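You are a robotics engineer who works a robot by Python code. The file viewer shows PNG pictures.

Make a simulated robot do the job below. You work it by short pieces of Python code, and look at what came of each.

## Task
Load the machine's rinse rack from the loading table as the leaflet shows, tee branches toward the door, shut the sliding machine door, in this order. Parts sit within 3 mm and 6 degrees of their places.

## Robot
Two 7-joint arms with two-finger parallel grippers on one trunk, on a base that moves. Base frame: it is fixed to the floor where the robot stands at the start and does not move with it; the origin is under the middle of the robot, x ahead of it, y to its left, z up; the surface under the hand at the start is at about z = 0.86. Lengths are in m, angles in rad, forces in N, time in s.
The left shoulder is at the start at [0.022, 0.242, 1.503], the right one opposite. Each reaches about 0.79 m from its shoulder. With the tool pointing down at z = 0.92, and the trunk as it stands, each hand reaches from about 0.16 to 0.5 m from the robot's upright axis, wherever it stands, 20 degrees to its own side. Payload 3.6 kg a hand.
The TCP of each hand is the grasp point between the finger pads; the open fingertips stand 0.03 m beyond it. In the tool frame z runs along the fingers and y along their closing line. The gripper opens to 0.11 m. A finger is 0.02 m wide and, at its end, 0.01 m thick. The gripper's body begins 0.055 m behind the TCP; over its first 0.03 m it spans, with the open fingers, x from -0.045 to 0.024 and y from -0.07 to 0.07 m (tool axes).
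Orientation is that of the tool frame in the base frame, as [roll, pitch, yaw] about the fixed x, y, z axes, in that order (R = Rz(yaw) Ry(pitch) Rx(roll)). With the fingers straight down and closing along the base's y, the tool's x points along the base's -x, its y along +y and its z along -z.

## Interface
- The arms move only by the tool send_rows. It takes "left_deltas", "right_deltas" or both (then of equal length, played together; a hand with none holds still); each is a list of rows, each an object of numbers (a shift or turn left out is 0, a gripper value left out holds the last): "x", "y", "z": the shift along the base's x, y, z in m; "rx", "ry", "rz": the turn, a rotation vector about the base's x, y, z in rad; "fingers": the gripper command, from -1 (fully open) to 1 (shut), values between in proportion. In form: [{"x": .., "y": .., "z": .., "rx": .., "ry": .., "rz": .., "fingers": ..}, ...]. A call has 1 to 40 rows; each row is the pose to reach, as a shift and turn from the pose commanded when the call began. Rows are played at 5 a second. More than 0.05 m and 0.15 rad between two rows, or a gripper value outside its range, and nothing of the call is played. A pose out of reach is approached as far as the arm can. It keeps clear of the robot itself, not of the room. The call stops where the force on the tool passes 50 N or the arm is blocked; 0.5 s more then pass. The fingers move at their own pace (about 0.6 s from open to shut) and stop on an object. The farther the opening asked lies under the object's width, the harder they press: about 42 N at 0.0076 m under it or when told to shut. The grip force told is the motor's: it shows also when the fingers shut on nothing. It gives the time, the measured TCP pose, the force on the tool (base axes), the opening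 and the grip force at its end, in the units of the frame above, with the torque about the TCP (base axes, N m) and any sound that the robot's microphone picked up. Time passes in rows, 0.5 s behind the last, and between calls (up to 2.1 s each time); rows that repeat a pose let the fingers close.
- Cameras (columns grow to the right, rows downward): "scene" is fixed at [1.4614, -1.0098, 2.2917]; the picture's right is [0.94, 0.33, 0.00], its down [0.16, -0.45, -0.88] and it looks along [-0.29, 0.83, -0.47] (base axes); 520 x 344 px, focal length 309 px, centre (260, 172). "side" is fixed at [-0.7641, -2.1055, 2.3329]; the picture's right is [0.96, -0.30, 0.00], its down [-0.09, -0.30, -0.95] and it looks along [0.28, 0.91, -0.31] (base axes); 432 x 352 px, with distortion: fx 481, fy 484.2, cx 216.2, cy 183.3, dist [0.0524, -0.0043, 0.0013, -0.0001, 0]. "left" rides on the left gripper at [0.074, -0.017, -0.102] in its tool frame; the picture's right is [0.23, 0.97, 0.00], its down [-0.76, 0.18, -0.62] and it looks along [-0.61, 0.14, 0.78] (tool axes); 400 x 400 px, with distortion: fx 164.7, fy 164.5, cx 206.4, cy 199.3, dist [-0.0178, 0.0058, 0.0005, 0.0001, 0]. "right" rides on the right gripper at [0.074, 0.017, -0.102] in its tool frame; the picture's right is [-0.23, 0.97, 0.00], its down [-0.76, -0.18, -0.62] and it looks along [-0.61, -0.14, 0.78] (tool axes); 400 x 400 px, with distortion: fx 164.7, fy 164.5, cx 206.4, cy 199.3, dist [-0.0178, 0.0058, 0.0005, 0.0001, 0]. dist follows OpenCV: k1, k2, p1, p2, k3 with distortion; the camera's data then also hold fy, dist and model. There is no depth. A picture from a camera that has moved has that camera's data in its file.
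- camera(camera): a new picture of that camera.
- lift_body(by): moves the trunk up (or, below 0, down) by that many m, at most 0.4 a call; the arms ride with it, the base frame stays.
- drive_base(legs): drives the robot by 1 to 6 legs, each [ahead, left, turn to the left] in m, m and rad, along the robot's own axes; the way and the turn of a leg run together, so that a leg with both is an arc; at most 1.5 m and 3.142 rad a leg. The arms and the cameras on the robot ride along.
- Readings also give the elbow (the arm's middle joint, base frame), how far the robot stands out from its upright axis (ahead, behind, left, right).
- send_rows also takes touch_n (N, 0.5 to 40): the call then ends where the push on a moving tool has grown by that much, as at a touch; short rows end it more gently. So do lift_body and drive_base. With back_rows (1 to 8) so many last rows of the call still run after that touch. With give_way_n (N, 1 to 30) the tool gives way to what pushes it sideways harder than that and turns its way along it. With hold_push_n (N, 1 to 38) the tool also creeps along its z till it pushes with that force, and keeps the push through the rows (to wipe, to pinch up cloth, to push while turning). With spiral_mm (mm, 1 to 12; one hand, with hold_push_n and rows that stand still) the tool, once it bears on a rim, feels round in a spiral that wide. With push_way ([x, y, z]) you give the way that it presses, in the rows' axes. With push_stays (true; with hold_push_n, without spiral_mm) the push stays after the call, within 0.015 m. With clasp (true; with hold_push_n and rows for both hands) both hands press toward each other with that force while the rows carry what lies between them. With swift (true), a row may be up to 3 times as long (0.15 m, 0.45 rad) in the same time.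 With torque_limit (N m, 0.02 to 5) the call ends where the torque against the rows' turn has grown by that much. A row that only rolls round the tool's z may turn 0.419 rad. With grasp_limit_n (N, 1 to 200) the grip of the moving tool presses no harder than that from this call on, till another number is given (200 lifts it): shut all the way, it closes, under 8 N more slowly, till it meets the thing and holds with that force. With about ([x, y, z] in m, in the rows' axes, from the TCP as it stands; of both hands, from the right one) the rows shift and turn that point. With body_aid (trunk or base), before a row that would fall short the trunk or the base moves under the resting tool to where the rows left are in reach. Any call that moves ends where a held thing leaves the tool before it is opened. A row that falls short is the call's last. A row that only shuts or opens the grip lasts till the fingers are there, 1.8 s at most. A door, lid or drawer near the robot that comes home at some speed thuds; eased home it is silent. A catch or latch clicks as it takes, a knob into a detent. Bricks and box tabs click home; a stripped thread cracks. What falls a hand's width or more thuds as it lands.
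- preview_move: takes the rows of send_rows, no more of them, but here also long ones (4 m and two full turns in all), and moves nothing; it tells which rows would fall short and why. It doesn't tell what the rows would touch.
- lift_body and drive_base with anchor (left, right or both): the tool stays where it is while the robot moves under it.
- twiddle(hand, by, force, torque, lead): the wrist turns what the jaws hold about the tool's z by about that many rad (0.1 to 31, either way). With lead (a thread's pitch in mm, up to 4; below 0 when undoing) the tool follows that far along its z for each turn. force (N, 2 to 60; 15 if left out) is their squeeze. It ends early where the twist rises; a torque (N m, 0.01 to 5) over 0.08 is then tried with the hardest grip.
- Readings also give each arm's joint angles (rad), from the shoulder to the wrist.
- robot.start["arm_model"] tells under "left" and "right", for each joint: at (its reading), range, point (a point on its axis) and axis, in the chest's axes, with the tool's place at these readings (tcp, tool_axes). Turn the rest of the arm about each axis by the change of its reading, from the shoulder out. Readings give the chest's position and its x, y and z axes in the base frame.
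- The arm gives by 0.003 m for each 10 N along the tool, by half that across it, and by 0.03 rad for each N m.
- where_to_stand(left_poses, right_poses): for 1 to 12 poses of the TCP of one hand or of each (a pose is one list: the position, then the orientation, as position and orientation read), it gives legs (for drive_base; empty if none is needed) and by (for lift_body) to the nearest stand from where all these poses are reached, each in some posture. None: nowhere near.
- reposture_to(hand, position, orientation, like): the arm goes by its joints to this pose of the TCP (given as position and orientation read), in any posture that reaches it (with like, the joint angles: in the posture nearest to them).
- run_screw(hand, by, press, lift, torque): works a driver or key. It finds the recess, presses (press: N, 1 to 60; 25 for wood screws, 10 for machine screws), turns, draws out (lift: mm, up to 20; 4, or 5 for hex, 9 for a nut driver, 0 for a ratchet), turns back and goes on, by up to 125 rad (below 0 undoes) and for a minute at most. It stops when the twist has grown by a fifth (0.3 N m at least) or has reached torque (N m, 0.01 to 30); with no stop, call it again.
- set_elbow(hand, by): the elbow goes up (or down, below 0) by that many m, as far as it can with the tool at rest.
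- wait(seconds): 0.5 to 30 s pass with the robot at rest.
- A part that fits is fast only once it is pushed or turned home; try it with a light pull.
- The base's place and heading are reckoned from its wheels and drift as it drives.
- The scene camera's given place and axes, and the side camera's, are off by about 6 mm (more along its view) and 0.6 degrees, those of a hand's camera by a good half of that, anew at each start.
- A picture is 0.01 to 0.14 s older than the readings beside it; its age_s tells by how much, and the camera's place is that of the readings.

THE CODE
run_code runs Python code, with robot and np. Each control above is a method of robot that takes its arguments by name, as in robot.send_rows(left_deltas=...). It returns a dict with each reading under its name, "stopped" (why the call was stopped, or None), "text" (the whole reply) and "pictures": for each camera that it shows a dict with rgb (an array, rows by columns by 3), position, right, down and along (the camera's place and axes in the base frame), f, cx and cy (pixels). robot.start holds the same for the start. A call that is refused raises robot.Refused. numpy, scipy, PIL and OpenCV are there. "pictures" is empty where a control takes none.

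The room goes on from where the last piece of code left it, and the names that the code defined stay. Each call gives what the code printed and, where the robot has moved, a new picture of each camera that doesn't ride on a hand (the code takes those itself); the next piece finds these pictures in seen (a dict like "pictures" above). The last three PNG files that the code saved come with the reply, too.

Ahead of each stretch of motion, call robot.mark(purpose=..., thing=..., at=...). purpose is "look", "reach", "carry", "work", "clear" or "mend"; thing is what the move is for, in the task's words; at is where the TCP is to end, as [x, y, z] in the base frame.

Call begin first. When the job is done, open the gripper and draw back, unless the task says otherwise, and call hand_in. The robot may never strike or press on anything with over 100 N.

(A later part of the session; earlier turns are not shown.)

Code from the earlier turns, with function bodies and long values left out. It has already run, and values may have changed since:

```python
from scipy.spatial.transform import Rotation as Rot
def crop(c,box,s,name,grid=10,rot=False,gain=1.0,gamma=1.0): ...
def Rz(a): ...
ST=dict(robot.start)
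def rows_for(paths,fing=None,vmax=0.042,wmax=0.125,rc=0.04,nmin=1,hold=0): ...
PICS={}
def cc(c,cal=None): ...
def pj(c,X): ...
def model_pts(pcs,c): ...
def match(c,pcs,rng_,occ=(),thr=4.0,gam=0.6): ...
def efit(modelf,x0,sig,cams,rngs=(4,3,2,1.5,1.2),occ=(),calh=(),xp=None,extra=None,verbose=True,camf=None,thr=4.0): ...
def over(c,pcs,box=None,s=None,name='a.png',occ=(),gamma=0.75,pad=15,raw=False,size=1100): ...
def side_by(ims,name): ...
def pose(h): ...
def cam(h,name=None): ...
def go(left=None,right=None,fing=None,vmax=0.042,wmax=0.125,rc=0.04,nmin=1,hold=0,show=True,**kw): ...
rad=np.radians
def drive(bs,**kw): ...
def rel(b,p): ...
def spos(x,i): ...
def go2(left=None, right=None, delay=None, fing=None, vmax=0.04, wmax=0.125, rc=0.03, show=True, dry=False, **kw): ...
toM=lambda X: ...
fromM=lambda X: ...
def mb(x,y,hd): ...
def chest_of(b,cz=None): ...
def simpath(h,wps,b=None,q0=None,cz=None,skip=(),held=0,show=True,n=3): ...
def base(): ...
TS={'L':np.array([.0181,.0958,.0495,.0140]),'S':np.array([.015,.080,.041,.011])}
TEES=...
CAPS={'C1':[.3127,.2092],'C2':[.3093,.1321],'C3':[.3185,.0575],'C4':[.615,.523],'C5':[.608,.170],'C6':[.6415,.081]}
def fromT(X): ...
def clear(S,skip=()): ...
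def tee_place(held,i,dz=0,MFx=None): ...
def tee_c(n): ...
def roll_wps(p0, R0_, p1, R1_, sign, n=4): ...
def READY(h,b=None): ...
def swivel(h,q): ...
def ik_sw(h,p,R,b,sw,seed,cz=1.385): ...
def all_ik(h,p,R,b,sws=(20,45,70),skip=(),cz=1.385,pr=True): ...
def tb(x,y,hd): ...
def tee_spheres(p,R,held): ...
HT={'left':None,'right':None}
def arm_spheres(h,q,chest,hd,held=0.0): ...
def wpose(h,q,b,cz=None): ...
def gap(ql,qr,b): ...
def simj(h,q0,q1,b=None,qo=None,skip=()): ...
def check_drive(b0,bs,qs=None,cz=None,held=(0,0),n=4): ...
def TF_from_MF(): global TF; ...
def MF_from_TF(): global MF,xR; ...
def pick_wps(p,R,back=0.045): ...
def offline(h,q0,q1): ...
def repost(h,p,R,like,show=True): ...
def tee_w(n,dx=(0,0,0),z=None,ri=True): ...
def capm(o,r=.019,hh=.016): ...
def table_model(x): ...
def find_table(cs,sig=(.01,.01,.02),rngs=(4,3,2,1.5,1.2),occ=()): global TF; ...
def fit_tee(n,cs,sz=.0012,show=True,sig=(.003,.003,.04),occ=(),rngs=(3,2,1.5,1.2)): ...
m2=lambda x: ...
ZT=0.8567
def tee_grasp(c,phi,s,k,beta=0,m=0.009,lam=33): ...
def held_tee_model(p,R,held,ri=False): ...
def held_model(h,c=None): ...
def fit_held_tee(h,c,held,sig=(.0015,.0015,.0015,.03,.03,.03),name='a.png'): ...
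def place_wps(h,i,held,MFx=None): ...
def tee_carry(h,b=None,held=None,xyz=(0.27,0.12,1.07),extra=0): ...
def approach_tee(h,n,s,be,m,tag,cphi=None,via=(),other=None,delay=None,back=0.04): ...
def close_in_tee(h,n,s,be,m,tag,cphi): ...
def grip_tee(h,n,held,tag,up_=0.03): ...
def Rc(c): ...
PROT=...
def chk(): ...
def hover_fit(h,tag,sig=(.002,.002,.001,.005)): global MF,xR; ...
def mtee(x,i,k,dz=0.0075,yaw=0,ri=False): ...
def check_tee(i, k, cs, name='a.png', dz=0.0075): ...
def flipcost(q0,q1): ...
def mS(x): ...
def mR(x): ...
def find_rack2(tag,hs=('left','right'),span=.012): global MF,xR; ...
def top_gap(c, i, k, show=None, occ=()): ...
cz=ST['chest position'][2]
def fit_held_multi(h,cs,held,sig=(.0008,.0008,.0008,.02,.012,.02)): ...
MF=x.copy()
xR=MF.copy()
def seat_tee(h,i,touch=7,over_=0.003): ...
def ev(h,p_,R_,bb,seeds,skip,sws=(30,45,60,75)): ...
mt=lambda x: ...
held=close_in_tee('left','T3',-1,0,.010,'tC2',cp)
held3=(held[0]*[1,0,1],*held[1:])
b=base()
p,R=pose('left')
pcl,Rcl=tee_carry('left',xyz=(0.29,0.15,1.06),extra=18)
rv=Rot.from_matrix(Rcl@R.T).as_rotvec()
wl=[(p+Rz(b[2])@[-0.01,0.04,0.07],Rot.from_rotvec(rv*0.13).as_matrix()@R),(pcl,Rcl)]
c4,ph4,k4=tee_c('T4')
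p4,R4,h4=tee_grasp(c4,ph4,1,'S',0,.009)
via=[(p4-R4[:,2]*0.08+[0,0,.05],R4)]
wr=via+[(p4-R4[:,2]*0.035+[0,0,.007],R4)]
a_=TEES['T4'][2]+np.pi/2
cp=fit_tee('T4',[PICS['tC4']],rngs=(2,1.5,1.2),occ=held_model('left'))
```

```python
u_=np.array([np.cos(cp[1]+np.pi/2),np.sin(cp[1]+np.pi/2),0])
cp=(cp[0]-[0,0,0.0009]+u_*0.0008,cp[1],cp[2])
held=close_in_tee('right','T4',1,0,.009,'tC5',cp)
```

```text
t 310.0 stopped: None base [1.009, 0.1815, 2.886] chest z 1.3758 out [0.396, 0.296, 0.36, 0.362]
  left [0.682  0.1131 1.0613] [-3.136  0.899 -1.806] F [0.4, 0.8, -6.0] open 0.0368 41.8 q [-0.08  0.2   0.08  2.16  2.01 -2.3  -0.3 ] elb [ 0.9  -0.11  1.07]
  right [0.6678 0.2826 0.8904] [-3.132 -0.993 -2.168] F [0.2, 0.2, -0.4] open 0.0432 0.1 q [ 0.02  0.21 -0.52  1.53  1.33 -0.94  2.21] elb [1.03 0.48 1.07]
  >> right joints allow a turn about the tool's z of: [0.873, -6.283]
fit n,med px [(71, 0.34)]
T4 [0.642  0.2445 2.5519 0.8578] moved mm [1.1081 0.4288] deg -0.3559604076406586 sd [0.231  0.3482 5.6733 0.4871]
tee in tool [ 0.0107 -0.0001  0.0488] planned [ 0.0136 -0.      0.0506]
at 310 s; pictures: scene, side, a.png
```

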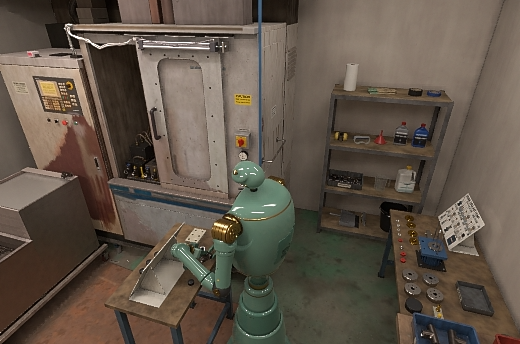

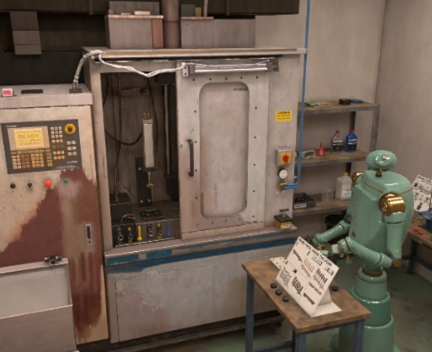

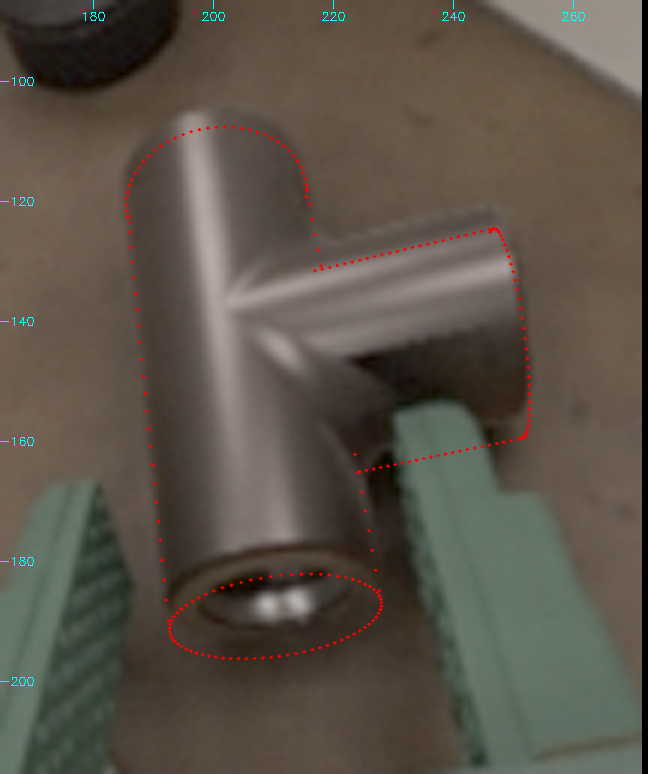

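```python
a_=TEES['T4'][2]+np.pi/2; TEES['T4'][0]+=0.003*np.cos(a_); TEES['T4'][1]+=0.003*np.sin(a_)
c2,phi2,k=fit_tee('T4',[PICS['tC5']],rngs=(1.5,1.5,1.2)); pp,Rp=pose('right'); bd=np.array([np.cos(phi2),np.sin(phi2),0]); u=Rz(np.pi/2)@bd
held=(Rp.T@(c2-pp),Rp.T@u,Rp.T@bd,k); print(held)
```

```text
fit n,med px [(88, 0.17)]
T4 [0.6405 0.2423 2.5558 0.8584] moved mm [0.1344 0.2983] deg 0.22358542178980773 sd [0.1551 0.2389 3.9119 0.361 ]
(array([ 0.0127, -0.0001,  0.0507]), array([ 0.5468, -0.0035,  0.8372]), array([ 0.0072,  1.    , -0.0005]), 'S')
at 310 s; pictures: a.png
```

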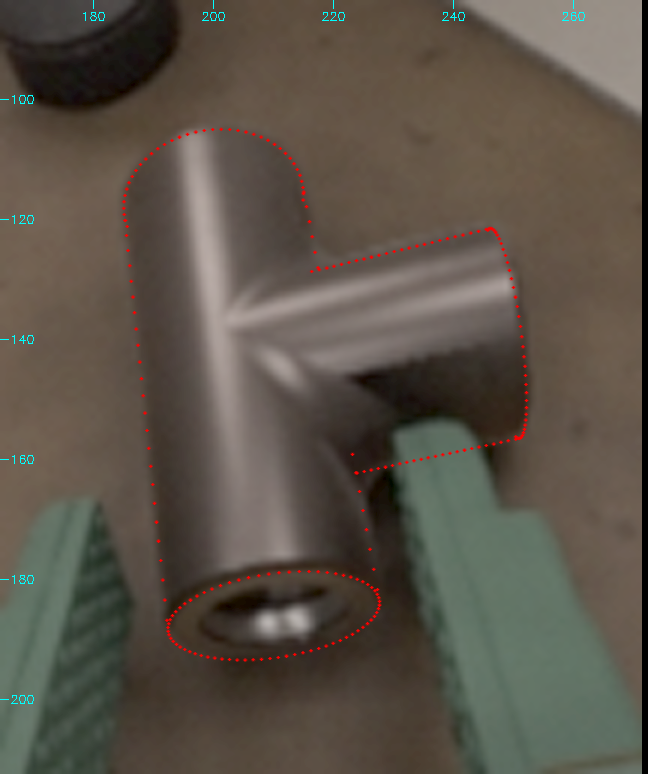

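```python
held4=held; grip_tee('right','T4',held4,'tC6')
b=base(); p,R=pose('right')
pcr,Rcr=tee_carry('right',xyz=(0.28,0.13,1.07)); 
rw=roll_wps(p+[0,0,.05],R,pcr,Rcr,-1,n=5); print([round(Rot.from_matrix(b_[1]@a_[1].T).magnitude(),2) for a_,b_ in zip([(p,R)]+rw[:-1],rw)], Rot.from_matrix(Rcr@R.T).magnitude())
wr=[(a_+[0,0,.03*(1-i_/4)],r_) for i_,(a_,r_) in enumerate(rw)]
qR,em,o=simpath('right',wr,n=5); go2(right=wr,dry=True,vmax=0.036,wmax=0.14)
qs={'left':ST['left_joint angles'],'right':qR}
for bx in(0.25,0.28):
    bM=mb(bx,-0.545,90); print(bx)
    simpath('left',place_wps('left',5,HT['left']),b=bM,n=5,skip=('noz6',)); simpath('right',place_wps('right',2,HT['right']),b=bM,q0=qR,n=5,skip=('noz3',))
    check_drive(b,[tb(1.08,-0.52,130),tb(-0.1,-0.66,92),bM],qs,n=5)
```

```text
grip 0.0311 42.1 [-0.4, -0.5, 0.1]
fit n,med px [(103, 0.2)]
in hand shift mm [ 0.5298 -0.2727  0.794 ] turn deg [0.08 0.33 0.44] sd [0.43 0.41 0.54]
t 312.3 stopped: None base [1.009, 0.1815, 2.886] chest z 1.3758 out [0.396, 0.296, 0.36, 0.371]
  left [0.6818 0.1132 1.0612] [-3.136  0.899 -1.807] F [-0.4, -0.2, -5.0] open 0.0368 42.2 q [-0.08  0.2   0.08  2.16  2.01 -2.3  -0.3 ] elb [ 0.9  -0.11  1.07]
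  right [0.6689 0.2852 0.9221] [-3.138 -0.986 -2.164] F [0.6, 0.4, -2.5] open 0.0311 42.6 q [ 0.01  0.24 -0.52  1.66  1.27 -1.    2.37] elb [1.03 0.49 1.07]
  >> right joints allow a turn about the tool's z of: [0.698, -6.283]
[0.12, -0.09, 0.02]
fit n,med px [(101, 0.2)]
in hand shift mm [ 0.008  -0.1187  0.0215] turn deg [0.29 0.19 0.25] sd [0.52 0.34 0.65]
[0.68, 0.68, 0.68, 0.68, 0.68] 2.9014051150480897
right q [ 0.4   0.89 -0.77  2.32  1.65 -1.52 -0.09] err 0.0 lim 0.2 elb [1.   0.67 1.18] [(0.043, 'heldtee', 'table', 0.02), (0.067, 'heldtee', 'C5', 0.02), (0.074, 'heldtee', 'gusB0', 0.02), (0.143, 'heldtee', 'leaf8', 0.24), (0.17, 'fore', 'sw', 1.0)]
27 rows; arm gap (np.float64(0.04), 4) right hand would fall short: row 25, 26, 27 (row 25: joint 3, 5 at its end (1 is at the shoulder); short by 0.003 m and 1.815 rad; another posture of the arm reaches the last pose; with body_aid the robot looks for a place from which the rows are in reach)
0.25
left q [ 0.95 -0.26 -0.38  0.66  1.17 -1.61 -0.69] err 0.0001 lim 0.14 elb [-0.36  0.71  1.21] [(0.017, 'cam', 'noz4', 1.0), (0.024, 'body', 'plate', 1.0), (0.024, 'fing', 'blk3', 1.0), (0.034, 'heldtee', 'tee5', 0.89), (0.037, 'heldtee', 'sill', 1.0)]
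right q [ 1.14 -0.29 -0.82  0.31  1.56 -1.34 -0.87] err 0.0001 lim 0.11 elb [-0.08  0.72  1.26] [(-0.007, 'fore', 'door', 0.79), (0.015, 'fing', 'blk1', 0.95), (0.016, 'body', 'noz4', 1.0), (0.017, 'body', 'plate', 1.0), (0.031, 'fing', 'blk3', 0.95)]
drive [(0.063, 'L', 'heldtee', 'sill', 3.0), (0.065, 'L', 'wrist', 'cab', 3.0), (0.069, 'R', 'upper', 'gusA4', 2.43), (0.081, 'R', 'wrist', 'door', 3.0), (0.083, 'R', 'heldtee', 'sill', 3.0)]
0.28
left q [ 0.89 -0.2  -0.35  0.79  1.2  -1.71 -0.65] err 0.0 lim 0.2 elb [-0.35  0.71  1.2 ] [(0.017, 'cam', 'noz4', 1.0), (0.024, 'body', 'plate', 1.0), (0.024, 'fing', 'blk3', 1.0), (0.034, 'heldtee', 'tee5', 0.89), (0.037, 'heldtee', 'sill', 1.0)]
right q [ 1.17 -0.35 -0.93  0.24  1.64 -1.28 -0.87] err 0.0112 lim 0.03 elb [-0.07  0.72  1.27] [(-0.006, 'fore', 'door', 0.75), (0.015, 'fing', 'tee4', 1.0), (0.019, 'fing', 'blk1', 0.95), (0.027, 'body', 'plate', 1.0), (0.034, 'fing', 'blk3', 0.95)]
drive [(0.061, 'R', 'upper', 'gusA4', 2.43), (0.063, 'L', 'heldtee', 'sill', 3.0), (0.076, 'R', 'upper', 'gusB4', 2.64), (0.081, 'R', 'wrist', 'door', 3.0), (0.083, 'R', 'heldtee', 'sill', 3.0)]
at 312 s; pictures: scene, side, a.png
```

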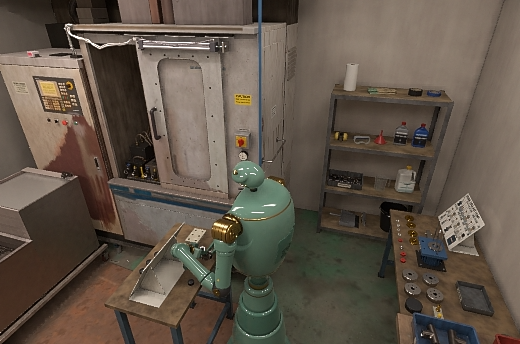

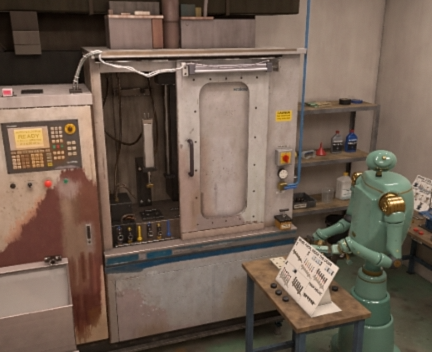

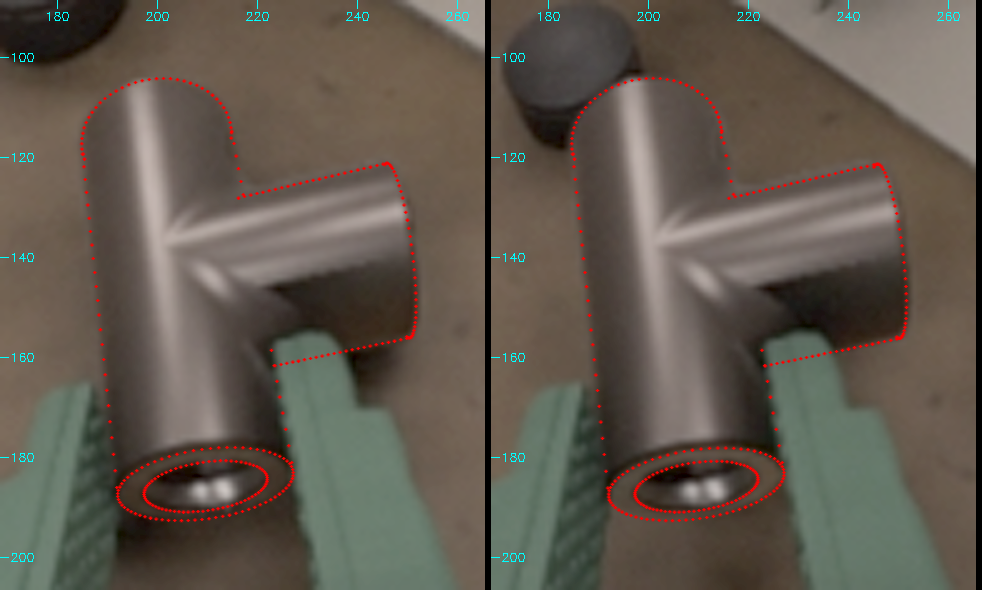

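```python
for bx,by in((0.215,-0.545),(0.215,-0.53),(0.19,-0.545),(0.16,-0.545),(0.14,-0.545)):
    bM=mb(bx,by,90); print(bx,by)
    if bx>0.2: simpath('left',place_wps('left',5,HT['left']),b=bM,n=3,skip=('noz6',))
    w=place_wps('right',2,HT['right'])
    for nm,(p_,R_) in(('hover',w[1]),('seat',w[3])):
        o=[]
        for sw in(15,30,45,60):
            q_,e,es=ik_sw('right',p_,R_,bM,sw,[1.0,-0.2,-0.8,0.7,1.4,-1.4,-0.6],cz)
            o.append((sw,round(float(q_[3]),2),round(float(q_[1]),2),round(float(e),3),[c_[0] for c_ in clear(arm_spheres('right',q_,chest_of(bM,cz),bM[2])) if c_[1]=='door'][0]))
        print('   R',nm,o)
```

```text
0.215 -0.545
left q [ 1.08 -0.35 -0.4   0.39  1.14 -1.44 -0.79] err 0.0001 lim 0.05 elb [-0.37  0.72  1.25] [(0.017, 'cam', 'noz4', 1.0), (0.024, 'body', 'plate', 1.0), (0.025, 'fing', 'blk3', 1.0)]
   R hover [(15, 0.91, -0.2, 0.0, 0.022), (30, 0.91, -0.1, 0.0, 0.006), (45, 0.91, -0.02, 0.0, -0.008), (60, 0.91, 0.03, 0.0, -0.019)]
   R seat [(15, 0.6, -0.22, 0.0, 0.029), (30, 0.6, -0.16, 0.0, 0.02), (45, 0.6, -0.11, 0.0, 0.011), (60, 0.6, -0.08, 0.0, 0.005)]
0.215 -0.53
left q [ 0.94 -0.32 -0.42  0.65  1.13 -1.56 -0.65] err 0.0001 lim 0.09 elb [-0.38  0.72  1.21] [(0.017, 'cam', 'noz4', 1.0), (0.024, 'body', 'plate', 1.0), (0.024, 'fing', 'blk3', 1.0)]
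   R hover [(15, 1.03, -0.18, 0.0, 0.017), (30, 1.03, -0.07, 0.0, -0.001), (45, 1.03, 0.01, 0.0, -0.018), (60, 1.03, 0.08, 0.0, -0.03)]
   R seat [(15, 0.78, -0.19, 0.0, 0.023), (30, 0.78, -0.11, 0.0, 0.01), (45, 0.78, -0.05, 0.0, -0.002), (60, 0.78, -0.0, 0.0, -0.011)]
0.19 -0.545
   R hover [(15, 0.98, -0.15, 0.0, 0.027), (30, 0.98, -0.04, 0.0, 0.01), (45, 0.98, 0.04, 0.0, -0.005), (60, 0.98, 0.11, 0.0, -0.017)]
   R seat [(15, 0.72, -0.17, 0.0, 0.034), (30, 0.72, -0.09, 0.0, 0.022), (45, 0.72, -0.03, 0.0, 0.012), (60, 0.72, 0.01, 0.0, 0.004)]
0.16 -0.545
   R hover [(15, 1.05, -0.09, 0.0, 0.035), (30, 1.05, 0.02, 0.0, 0.016), (45, 1.05, 0.11, 0.0, -0.001), (60, 1.05, 0.19, 0.0, -0.013)]
   R seat [(15, 0.81, -0.11, 0.0, 0.041), (30, 0.81, -0.02, 0.0, 0.027), (45, 0.81, 0.05, 0.0, 0.015), (60, 0.81, 0.1, 0.0, 0.005)]
0.14 -0.545
   R hover [(15, 1.09, -0.05, 0.0, 0.04), (30, 1.09, 0.06, 0.0, 0.02), (45, 1.09, 0.16, 0.0, 0.003), (60, 1.09, 0.24, 0.0, -0.01)]
   R seat [(15, 0.86, -0.07, 0.0, 0.047), (30, 0.86, 0.02, 0.0, 0.032), (45, 0.86, 0.1, 0.0, 0.018), (60, 0.86, 0.16, 0.0, 0.008)]
at 312 s; pictures: none, as the robot has not moved
```

```python
_rows_for0=rows_for
def rows_for(paths,fing=None,vmax=0.042,wmax=0.125,rc=0.04,nmin=1,hold=0):
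    out=_rows_for0(paths,fing,vmax,wmax,rc,nmin,hold)
    for rows in out.values():
        pv=np.zeros(3)
        for r_ in rows:
            v=np.array([r_['rx'],r_['ry'],r_['rz']]); n_=np.linalg.norm(v)
            if n_>2 and np.linalg.norm(v*(1-2*np.pi/n_)-pv)<np.linalg.norm(v-pv): v=v*(1-2*np.pi/n_)
            r_['rx'],r_['ry'],r_['rz']=map(float,v); pv=v
    return out
PROT['rows_for']=rows_for
wr2=[(p+Rz(b[2])@[-0.02,-0.03,.06],Rot.from_rotvec(Rot.from_matrix(rw[0][1]@R.T).as_rotvec()*0.5).as_matrix()@R)]+[(a_+Rz(b[2])@[-0.01,-0.04,.03]*(1-i_/4),r_) for i_,(a_,r_) in enumerate(rw)][1:]
qR,em,o=simpath('right',wr2,n=5); go2(right=wr2,dry=True,vmax=0.036,wmax=0.14)
def yawed(wp,held,deg):
    p_,R_=wp; c_=p_+R_@held[0]; Q=Rz(rad(deg)); return c_-Q@R_@held[0],Q@R_
w=place_wps('right',2,HT['right'])
for bx,by in((0.12,-0.555),(0.09,-0.56)):
    bM=mb(bx,by,90); print(bx,by)
    for nm,wp in(('hover-25',yawed(w[1],HT['right'],-25)),('mid-12',yawed(w[2],HT['right'],-12)),('seat-1',yawed(w[3],HT['right'],-1))):
        o=[]
        for sw in(15,30,45,60):
            q_,e,es=ik_sw('right',*wp,bM,sw,[1.0,-0.2,-0.8,0.7,1.4,-1.4,-0.6],cz); cl_=clear(arm_spheres('right',q_,chest_of(bM,cz),bM[2]),('noz3',))
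            o.append((sw,round(float(q_[3]),2),[c_[0] for c_ in cl_ if c_[1]=='door'][0]))
        print('   R',nm,o,cl_[:4])
    simpath('right',[yawed(w[0],HT['right'],-25),yawed(w[1],HT['right'],-25),yawed(w[2],HT['right'],-12),w[3]],b=bM,q0=qR,n=6,skip=('noz3',))
    check_drive(b,[tb(1.1,-0.55,130),tb(-0.12,-0.68,92),bM],{'left':ST['left_joint angles'],'right':qR},n=5)
```

```text
right q [ 0.37  0.87 -0.73  2.32  1.66 -1.55 -0.09] err 0.0 lim 0.2 elb [1.01 0.67 1.18] [(0.046, 'heldtee', 'table', 0.02), (0.072, 'heldtee', 'C5', 0.02), (0.079, 'heldtee', 'gusB0', 0.02), (0.173, 'fore', 'sw', 1.0), (0.176, 'heldtee', 'leaf8', 0.33)]
27 rows; arm gap (np.float64(0.051), 3) every row is in reach
0.12 -0.555
   R hover-25 [(15, 1.37, 0.063), (30, 1.37, 0.043), (45, 1.37, 0.025), (60, 1.37, 0.011)] [(0.011, 'door', 'fore'), (0.027, 'blk1', 'heldtee'), (0.039, 'tee4', 'heldtee'), (0.045, 'blk3', 'heldtee')]
   R mid-12 [(15, 1.15, 0.054), (30, 1.15, 0.037), (45, 1.15, 0.022), (60, 1.15, 0.01)] [(0.01, 'door', 'fore'), (0.026, 'blk1', 'heldtee'), (0.034, 'tee4', 'heldtee'), (0.04, 'blk3', 'fing')]
   R seat-1 [(15, 0.83, 0.053), (30, 0.83, 0.041), (45, 0.83, 0.029), (60, 0.83, 0.019)] [(0.015, 'blk1', 'fing'), (0.015, 'noz4', 'body'), (0.018, 'plate', 'body'), (0.019, 'door', 'fore')]
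right q [ 0.96  0.09 -0.75  0.82  1.64 -1.59 -0.72] err 0.0001 lim 0.23 elb [-0.09  0.71  1.2 ] [(0.015, 'fing', 'blk1', 1.0), (0.016, 'body', 'noz4', 1.0), (0.016, 'body', 'plate', 1.0), (0.025, 'fore', 'door', 0.78), (0.027, 'fing', 'blk3', 1.0), (0.027, 'fing', 'tee4', 0.94)]
drive [(0.053, 'L', 'wrist', 'cab', 3.0), (0.072, 'L', 'heldtee', 'sill', 3.0), (0.092, 'R', 'heldtee', 'sill', 3.0), (0.094, 'L', 'wrist', 'leaf8', 0.0), (0.097, 'R', 'wrist', 'door', 3.0)]
0.09 -0.56
   R hover-25 [(15, 1.38, 0.07), (30, 1.38, 0.051), (45, 1.38, 0.033), (60, 1.38, 0.02)] [(0.02, 'door', 'fore'), (0.027, 'blk1', 'heldtee'), (0.039, 'tee4', 'heldtee'), (0.045, 'blk3', 'heldtee')]
   R mid-12 [(15, 1.15, 0.062), (30, 1.15, 0.045), (45, 1.15, 0.03), (60, 1.15, 0.019)] [(0.019, 'door', 'fore'), (0.026, 'blk1', 'heldtee'), (0.034, 'tee4', 'heldtee'), (0.04, 'blk3', 'fing')]
   R seat-1 [(15, 0.83, 0.061), (30, 0.83, 0.05), (45, 0.83, 0.039), (60, 0.83, 0.029)] [(0.015, 'blk1', 'fing'), (0.015, 'noz4', 'body'), (0.018, 'plate', 'body'), (0.027, 'blk3', 'fing')]
right q [ 0.96  0.14 -0.73  0.82  1.68 -1.62 -0.75] err 0.0001 lim 0.23 elb [-0.11  0.7   1.21] [(0.015, 'fing', 'blk1', 1.0), (0.016, 'body', 'noz4', 1.0), (0.016, 'body', 'plate', 1.0), (0.027, 'fing', 'blk3', 1.0), (0.028, 'fing', 'tee4', 0.94), (0.032, 'fore', 'door', 0.76)]
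drive [(0.058, 'L', 'wrist', 'cab', 3.0), (0.076, 'L', 'heldtee', 'sill', 3.0), (0.094, 'L', 'wrist', 'leaf8', 0.0), (0.096, 'R', 'heldtee', 'sill', 3.0), (0.103, 'L', 'heldtee', 'table', 0.0)]
at 312 s; pictures: scene, side
```

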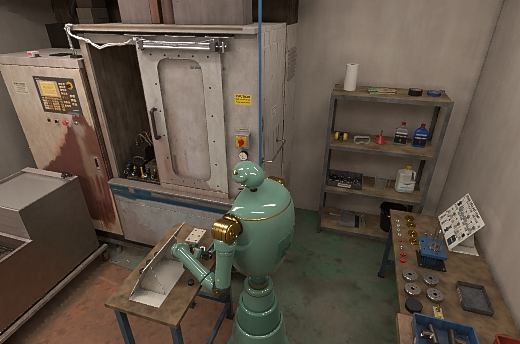

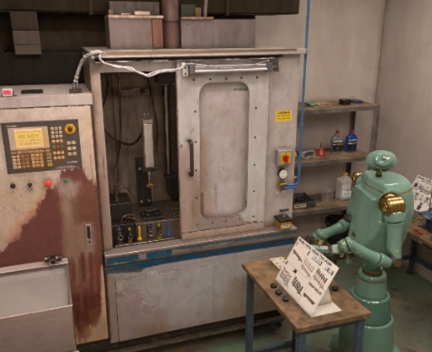

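```python
pcr,Rcr=tee_carry('right',xyz=(0.29,0.12,1.07)); Rcr=Rz(rad(-15))@Rcr
rw=roll_wps(p+[0,0,.05],R,pcr,Rcr,-1,n=5)
wr2=[(p+Rz(b[2])@[-0.02,-0.035,.06],Rot.from_rotvec(Rot.from_matrix(rw[0][1]@R.T).as_rotvec()*0.5).as_matrix()@R)]+[(a_+Rz(b[2])@[-0.01,-0.04,.03]*(1-i_/4),r_) for i_,(a_,r_) in enumerate(rw)][1:]
qR,em,o=simpath('right',wr2,n=4); txt=robot.preview_move(**rows_for({'right':wr2},None,0.036,0.14,0.03))['text']; print(txt)
assert em<0.002 and 'every row is in reach' in txt
robot.mark(purpose='carry',thing='small tee',at=list(pcr))
go2(right=wr2,vmax=0.036,wmax=0.14)
st=[tb(1.1,-0.55,130),tb(-0.12,-0.68,92)]; bM=mb(0.09,-0.56,90)
check_drive(base(),st+[bM],{h:ST[h+'_joint angles'] for h in('left','right')},n=5)
robot.mark(purpose='carry',thing='tees',at=list(rel(bM,(0.29,-0.12,1.07))))
r=drive(st); print(st[-1],base())
```

```text
right q [ 0.39  0.88 -0.82  2.37  1.42 -1.46  0.22] err 0.0 lim 0.14 elb [1.   0.67 1.18] [(0.046, 'heldtee', 'table', 0.03), (0.074, 'heldtee', 'C5', 0.03), (0.08, 'heldtee', 'gusB0', 0.03), (0.169, 'heldtee', 'leaf8', 0.33)]
every row is in reach
t 318.0 stopped: None base [1.009, 0.1815, 2.886] chest z 1.3758 out [0.353, 0.296, 0.359, 0.542]
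  left [0.682  0.1135 1.0613] [-3.136  0.899 -1.806] F [-0.2, 0.4, -4.3] open 0.0368 42.1 q [-0.08  0.2   0.08  2.16  2.01 -2.3  -0.3 ] elb [ 0.9  -0.11  1.07]
  right [0.7514 0.3744 1.0706] [3.141 0.583 1.055] F [-1.1, -0.2, -2.9] open 0.0311 41.8 q [ 0.4   0.88 -0.82  2.37  1.41 -1.46  0.23] elb [1.   0.67 1.18]
  >> right joints allow a turn about the tool's z of: [2.793, -3.316]
drive [(0.058, 'L', 'wrist', 'cab', 3.0), (0.076, 'L', 'heldtee', 'sill', 3.0), (0.082, 'R', 'heldtee', 'sill', 3.0), (0.094, 'L', 'wrist', 'leaf8', 0.0), (0.103, 'L', 'heldtee', 'table', 0.0)]
t 329.9 stopped: None base [-0.1367, -0.6553, 1.554] chest z 1.3789 out [0.352, 0.296, 0.361, 0.538]
  left [-0.2873 -0.3573  1.0624] [-3.129  0.898 -3.126] F [0.1, 0.4, -5.3] open 0.0368 41.8 q [-0.04  0.2   0.07  2.12  2.01 -2.3  -0.29] elb [-0.45 -0.61  1.07]
  right [-0.0186 -0.3629  1.0713] [ 3.141  0.58  -0.271] F [0.2, -0.8, -3.6] open 0.0311 42.4 q [ 0.41  0.86 -0.83  2.33  1.43 -1.47  0.21] elb [ 0.33 -0.53  1.18]
  >> cut short: leg 2
[-0.1692 -0.6805  1.5592] [-0.1417 -0.6622  1.558 ]
at 330 s; pictures: scene, side
```

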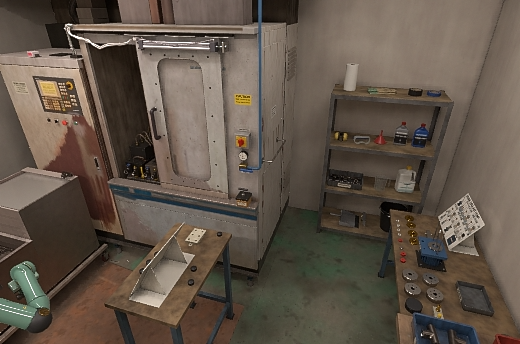

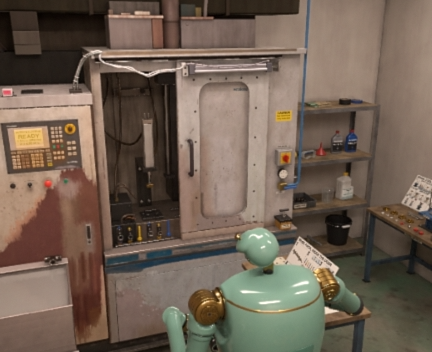

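```python
cl,cr=cam('left','tD0l'),cam('right','tD0r')
def edges_tab():
    c_=[fromT([x_,y_,ZT]) for x_,y_ in((.25,-.2),(.72,-.2),(.72,.57),(.25,.57))]; return np.vstack([np.linspace(c_[i_],c_[(i_+1)%4],40) for i_ in range(4)])
def show_pts(c_,X,scale=2,gamma=.7):
    import cv2
    im=cv2.resize((255*(c_['rgb']/255.)**gamma).astype(np.uint8),None,fx=scale,fy=scale,interpolation=cv2.INTER_CUBIC); c2=cc(c_)
    ok=(X-c2['position'])@c2['along']>0.05
    for u_,v_ in pj(c2,X[ok]):
        if 0<=u_<c_['rgb'].shape[1] and 0<=v_<c_['rgb'].shape[0]: cv2.circle(im,(int((u_+.5)*scale),int((v_+.5)*scale)),1,(255,0,0),-1)
    return im
from PIL import Image
X=np.vstack([edges_tab()]+[fromT([*v,ZT+.018])[None] for v in CAPS.values()]+[np.linspace(fromM([-0.13,-0.18,0.0]),fromM([1.27,-0.18,0.0]),60)]+[spos(MF,i_)[None]+[0,0,.1] for i_ in range(6)])
Image.fromarray(np.hstack([show_pts(cl,X),show_pts(cr,X)])).save('a.png')
```

```text
at 330 s; pictures: a.png
```

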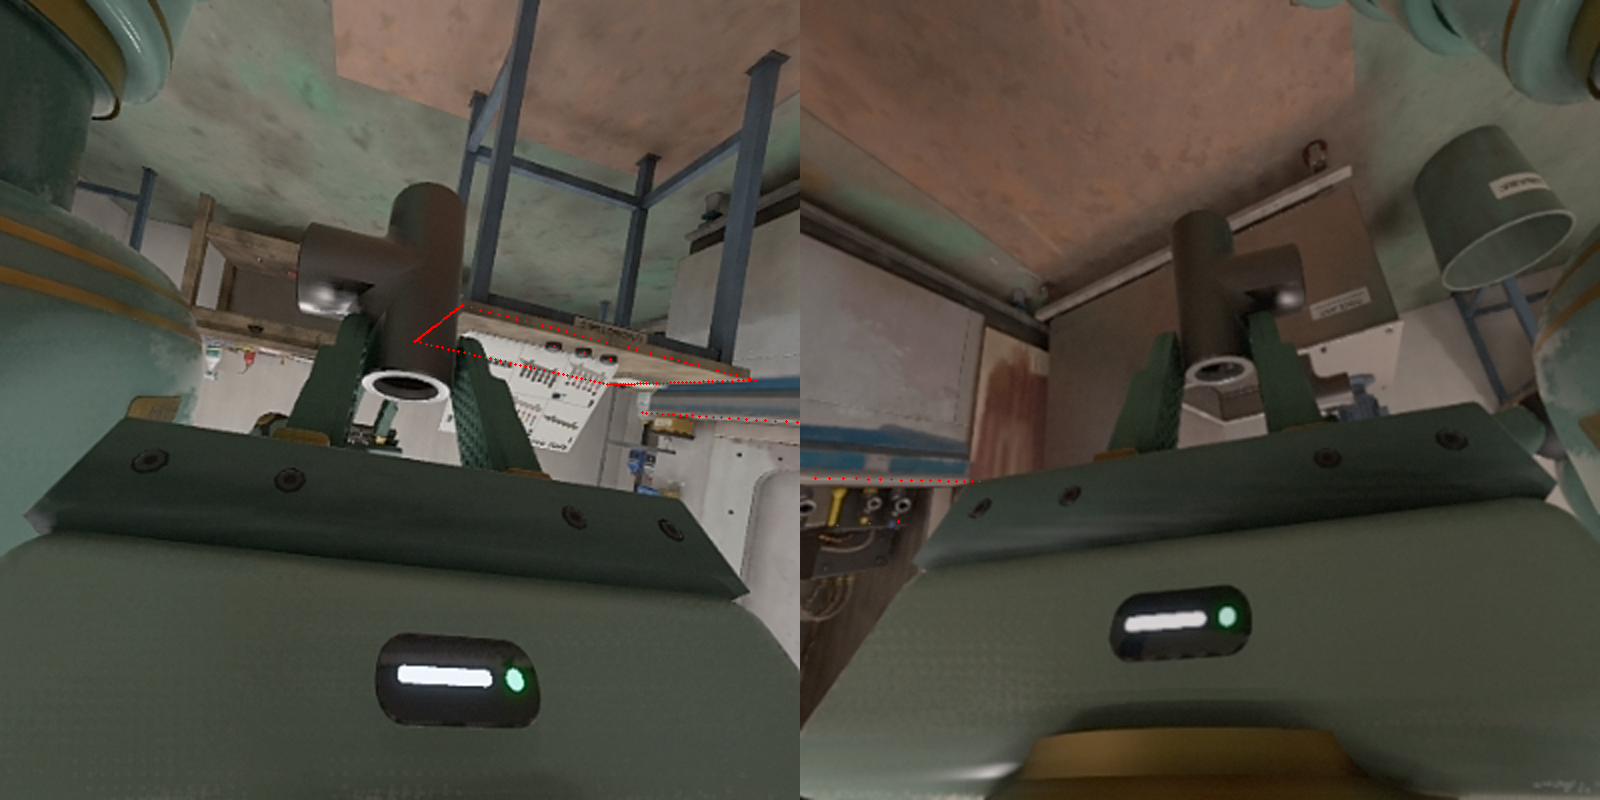

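```python
check_drive(base(),[bM],{h:ST[h+'_joint angles'] for h in('left','right')},n=5)
r=drive([bM]); find_rack2('tD1'); print(toM(np.r_[base()[:2],0]),np.degrees(base()[2]-MF[3]))
```

```text
drive [(0.047, 'L', 'wrist', 'cab', 1.0), (0.07, 'L', 'heldtee', 'sill', 1.0), (0.074, 'R', 'heldtee', 'sill', 1.0), (0.105, 'B', 'base', 'sill', 1.0), (0.106, 'L', 'body', 'jambL', 1.0)]
t 339.9 stopped: None base [-0.3625, 0.4044, 1.526] chest z 1.3791 out [0.354, 0.326, 0.361, 0.542]
  left [-0.5019  0.7087  1.0636] [-3.128  0.896  3.13 ] F [-0.3, 0.2, -4.5] open 0.0368 42.0 q [-0.07  0.2   0.08  2.16  2.01 -2.3  -0.29] elb [-0.67  0.45  1.07]
  right [-0.2327  0.6963  1.0742] [ 3.139  0.581 -0.298] F [0.0, 0.3, -2.6] open 0.0311 42.3 q [ 0.4   0.87 -0.82  2.37  1.41 -1.46  0.23] elb [0.11 0.52 1.18]
[(645, array([-0.4417,  0.9895,  0.927 , -0.0229])), (645, array([-0.4417,  0.9894,  0.927 , -0.0224])), (505, array([-0.449 ,  0.9791,  0.9282, -0.0011])), (445, array([-0.4466,  1.0013,  0.9259, -0.0624]))]
fit n,med px [(739, 0.39), (447, 0.47)]
rack [-0.4417  0.9894  0.9269 -0.0224] moved [15.2203  9.2624  0.749  -1.9461]
[ 0.0899 -0.5756 -0.9269] 89.02489596563045
at 340 s; pictures: scene, side, a.png
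```

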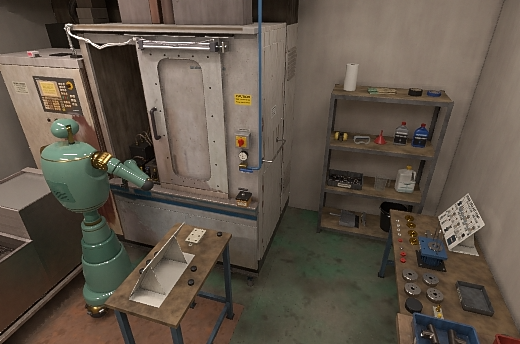

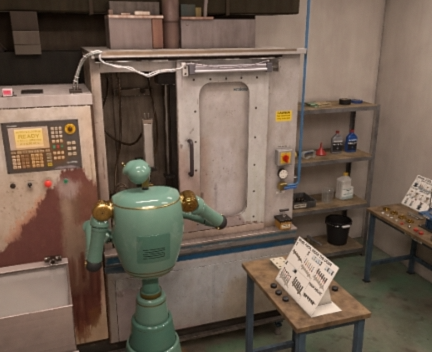

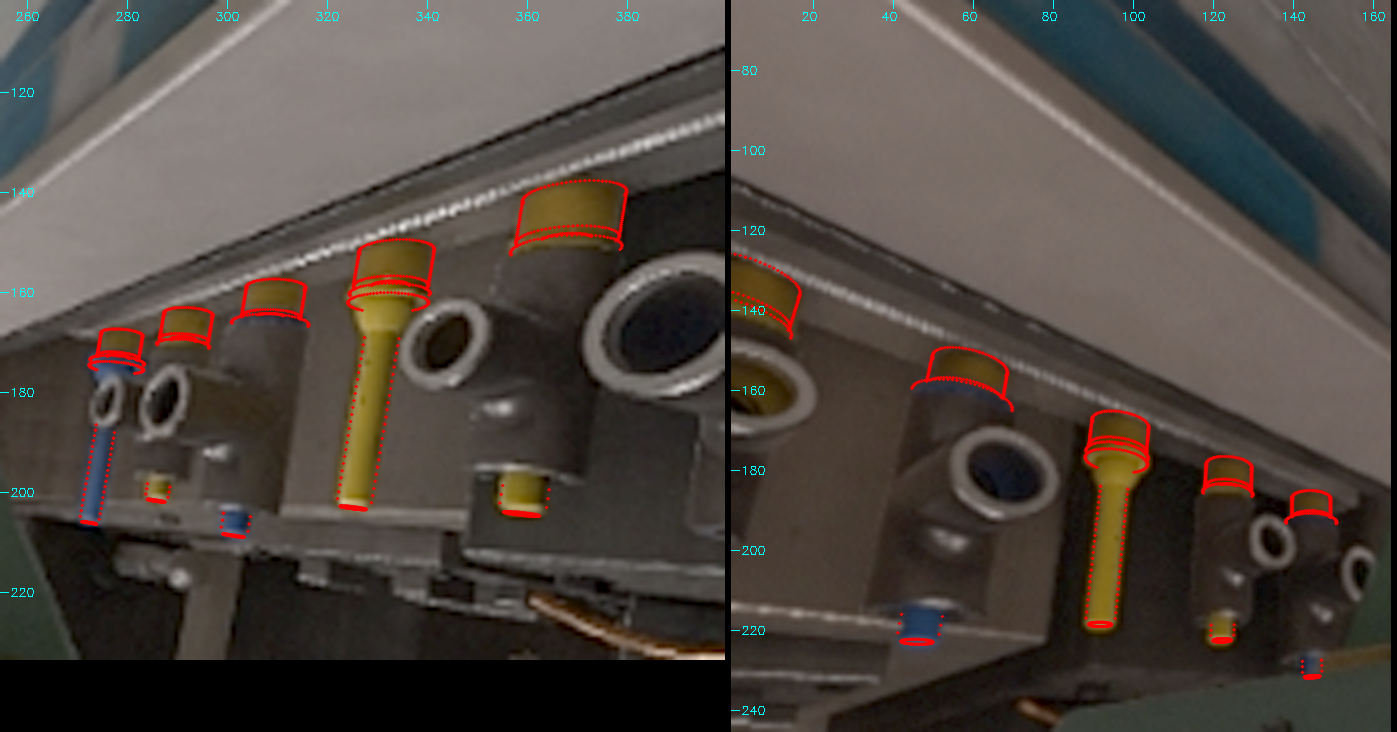

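```python
chk()
HT['right']=fit_held_multi('right',[PICS['tC6g'],PICS['tC6h'],PICS['tD1r']],(held4[0]*[1,0,1],*held4[1:])); print(HT['right'])
HT['left']=fit_held_multi('left',[PICS['tC3g'],PICS['tC3h'],PICS['tD1l']],held3); print(HT['left'])
w=place_wps('right',2,HT['right']); H_=HT['right']
hv=yawed(w[1],H_,-20)
w1=[(fromM([0.185,-0.18,0.205]),hv[1]),(hv[0]+Rz(MF[3])@[0.003,-0.07,0.008],hv[1]),hv]
simpath('right',w1,n=5,skip=('noz3',)); simpath('right',w1+[yawed(w[2],H_,-9),w[3]],n=6,skip=('noz3',))
go2(right=w1+[yawed(w[2],H_,-9),w[3]],dry=True,vmax=0.034)
```

```text
fit n,med px [(102, 0.2), (100, 0.22), (109, 0.25)]
in hand shift mm [ 0.5798 -0.3623  0.5309] turn deg [0.1  0.11 0.47]
(array([ 0.0133, -0.0004,  0.0513]), array([ 0.5485, -0.0006,  0.8361]), array([-0.0009,  1.    ,  0.0013]), 'S')
fit n,med px [(115, 0.25), (112, 0.39), (117, 0.15)]
in hand shift mm [ 0.2589  0.0976 -0.0605] turn deg [0.46 0.37 0.36]
(array([0.0153, 0.0001, 0.0537]), array([ 0.5503, -0.0013,  0.835 ]), array([ 0.0061, -1.    , -0.0055]), 'L')
right q [ 1.03  0.25 -0.81  1.2   1.64 -1.62 -0.12] err 0.0 lim 0.19 elb [-0.05  0.69  1.23] [(0.027, 'heldtee', 'blk1', 1.0), (0.037, 'fore', 'door', 1.0), (0.039, 'heldtee', 'tee4', 1.0), (0.044, 'fing', 'hose', 1.0), (0.08, 'heldtee', 'sill', 0.17)]
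right q [ 1.06  0.05 -0.77  0.57  1.69 -1.56 -0.89] err 0.0001 lim 0.19 elb [-0.12  0.71  1.23] [(0.015, 'fing', 'blk1', 1.0), (0.016, 'body', 'noz4', 1.0), (0.017, 'body', 'plate', 1.0), (0.027, 'fing', 'blk3', 1.0), (0.031, 'fing', 'tee4', 0.94), (0.037, 'fore', 'door', 0.71)]
15 rows; arm gap (np.float64(0.162), 2) every row is in reach
at 340 s; pictures: scene, side
```

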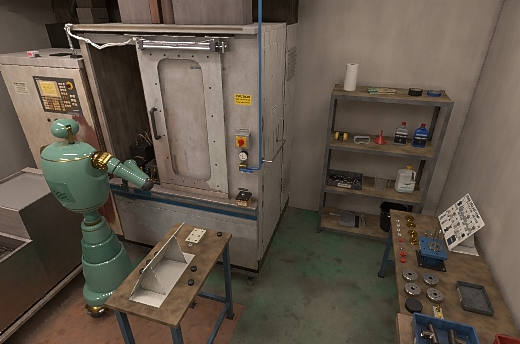

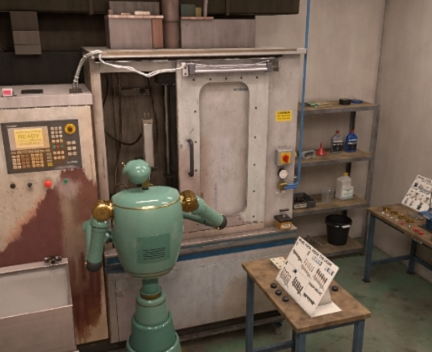

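```python
def hover_fit2(h,tag,sig=(.003,.003,.001,.004)):
    global xR,MF
    q_=np.array(ST[h+'_joint angles']); print('swivel',round(swivel(h,q_)),[c_ for c_ in clear(arm_spheres(h,q_,chest_of(base(),None),base()[2])) if 'noz' not in c_[1]][:4])
    c=cam(h,tag); occ=held_model('left')+held_model('right'); c2=cc(c); out=[]
    for dx,dy in((0,0),(0,.003),(0,-.003),(.003,0),(-.003,0)):
        x,sd=efit(mR,MF+[dx,dy,0,0],sig,[c],rngs=(2.5,2,1.5,1.2),occ=occ,xp=MF,verbose=False)
        idx,m_,n_,w_=match(c2,mR(x),1.2,occ); X,_=model_pts(mR(x),c2); e=((pj(c2,X[idx])-m_)*n_).sum(1); out.append(((w_*np.exp(-(e/0.7)**2)).sum(),x))
    out.sort(key=lambda a:-a[0]); print([(round(s),((x-MF)*1000).round(1)) for s,x in out]); xR=out[0][1]; MF=xR.copy()
    side_by([over(c,held_model(h,c),name=None,size=700,gamma=.6),over(c,mR(xR),name=None,size=750,occ=occ,gamma=.6)],'a.png')
robot.mark(purpose='carry',thing='small tee',at=list(w[-1][0]))
go2(right=w1,vmax=0.034,rc=0.03)
hover_fit2('right','tD2')
```

```text
t 343.3 stopped: None base [-0.3624, 0.4044, 1.526] chest z 1.3792 out [0.627, 0.326, 0.362, 0.38]
  left [-0.5027  0.7095  1.065 ] [-3.128  0.898  3.128] F [-0.9, -0.2, -4.3] open 0.0368 41.6 q [-0.07  0.2   0.08  2.17  2.02 -2.3  -0.28] elb [-0.67  0.45  1.07]
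  right [-0.2891  0.9806  1.126 ] [-3.137  0.574 -0.368] F [-0.1, -0.2, -3.6] open 0.0311 41.7 q [ 1.04  0.26 -0.84  1.2   1.64 -1.6  -0.12] elb [-0.05  0.7   1.23]
  >> right joints allow a turn about the tool's z of: [3.142, -2.793]
swivel 48 [(0.026, 'blk1', 'heldtee'), (0.036, 'door', 'fore'), (0.043, 'blk3', 'heldtee'), (0.043, 'hose', 'fing')]
[(146, array([-1.8,  4.4,  0. , -1.3])), (85, array([ 1.9,  2.8,  0.5, -5.7])), (82, array([-2.7,  2.6,  0.5, -2.3])), (80, array([-1.9,  2.9,  0.1, -5.4])), (57, array([-0.1, -0.9,  0.7, -0.2]))]
at 343 s; pictures: scene, side, a.png
```

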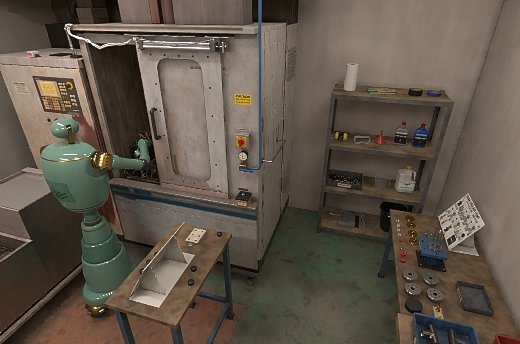

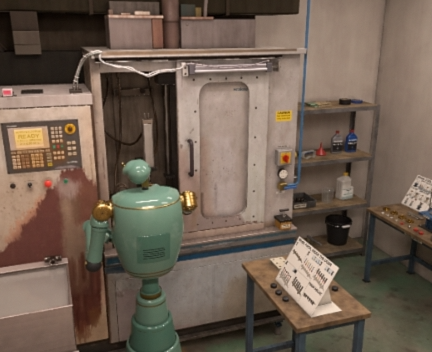

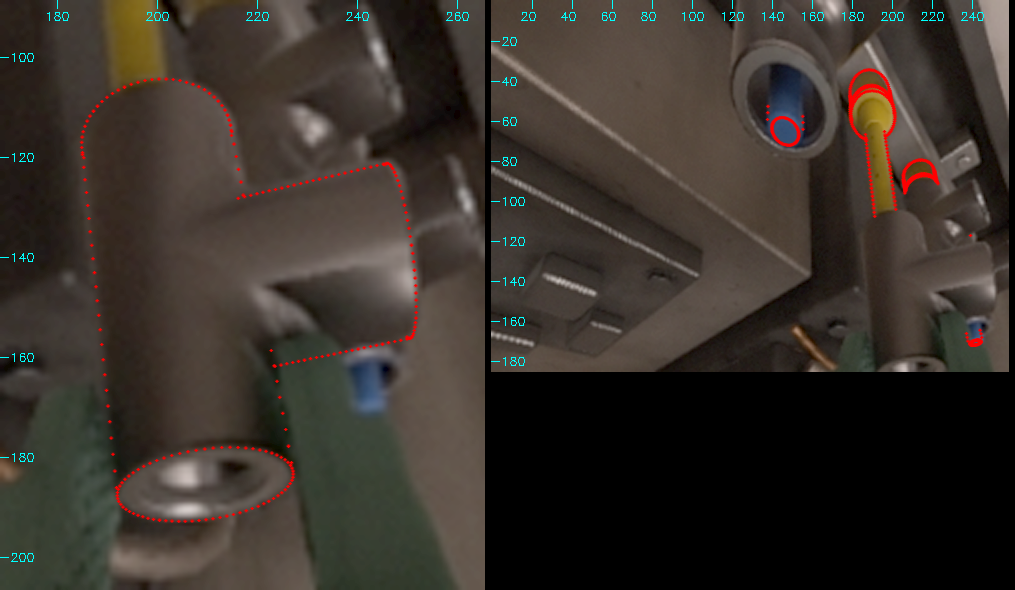

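```python
t,R=tee_place(H_,2); p,R0=pose('right'); up_=p[2]-t[2]; print(up_,(p+R0@H_[0]-t-R@H_[0])*1000)
wd=[yawed((t+[0,0,up_-0.005],R),H_,-20)]+[yawed((t+[0,0,(up_-0.005)*(1-s_)+0.02*s_],R),H_,-20*(1-s_)) for s_ in(.33,.66,1)]+[(t-[0,0,.003],R)]
r=go(right=wd,vmax=0.008,wmax=0.05,rc=0.003,touch_n=7)
p,R=pose('right'); o,u,bd,k=H_; print('bottom',(Rz(-MF[3])@(p+R@(o+u*TS[k][1]/2)-spos(MF,2)))*1000,'branch deg',np.degrees(np.arctan2((R@bd)[1],(R@bd)[0])-MF[3]),r['right_moment'])
c=cam('right','tD3'); crop(c,(100,40,300,240),4,'b.png',gamma=.6); top_gap(c,2,'S',show='a.png',occ=mtee(MF,3,'L'));
```

```text
0.10242967556195981 [  2.5777  -3.8049 102.3377]
t 348.1 stopped: None base [-0.3624, 0.4043, 1.526] chest z 1.3795 out [0.647, 0.326, 0.362, 0.307]
  left [-0.5026  0.707   1.0662] [-3.129  0.896  3.13 ] F [0.7, -0.2, -5.4] open 0.0368 41.9 q [-0.07  0.2   0.08  2.17  2.01 -2.3  -0.28] elb [-0.67  0.45  1.07]
  right [-0.291   0.9896  1.0217] [ 3.138  0.586 -0.022] F [1.2, 0.2, 3.2] open 0.0311 41.7 q [ 1.11  0.   -0.76  0.43  1.7  -1.52 -0.98] elb [-0.13  0.71  1.25]
  >> right joints allow a turn about the tool's z of: [4.014, -1.92]
bottom [-0.5193 -0.1044  5.7214] branch deg -89.89420220452398 [0.07, -0.06, -0.01]
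fit n,med px [(82, 0.26)]
tip [ 0.4 -1.  -1.5] rim offset [-0.6  1.4] protrusion 11.9 sd [1.4 0.2 0.5 1.4 0.2 0.6]
at 348 s; pictures: scene, side, b.png, a.png
```

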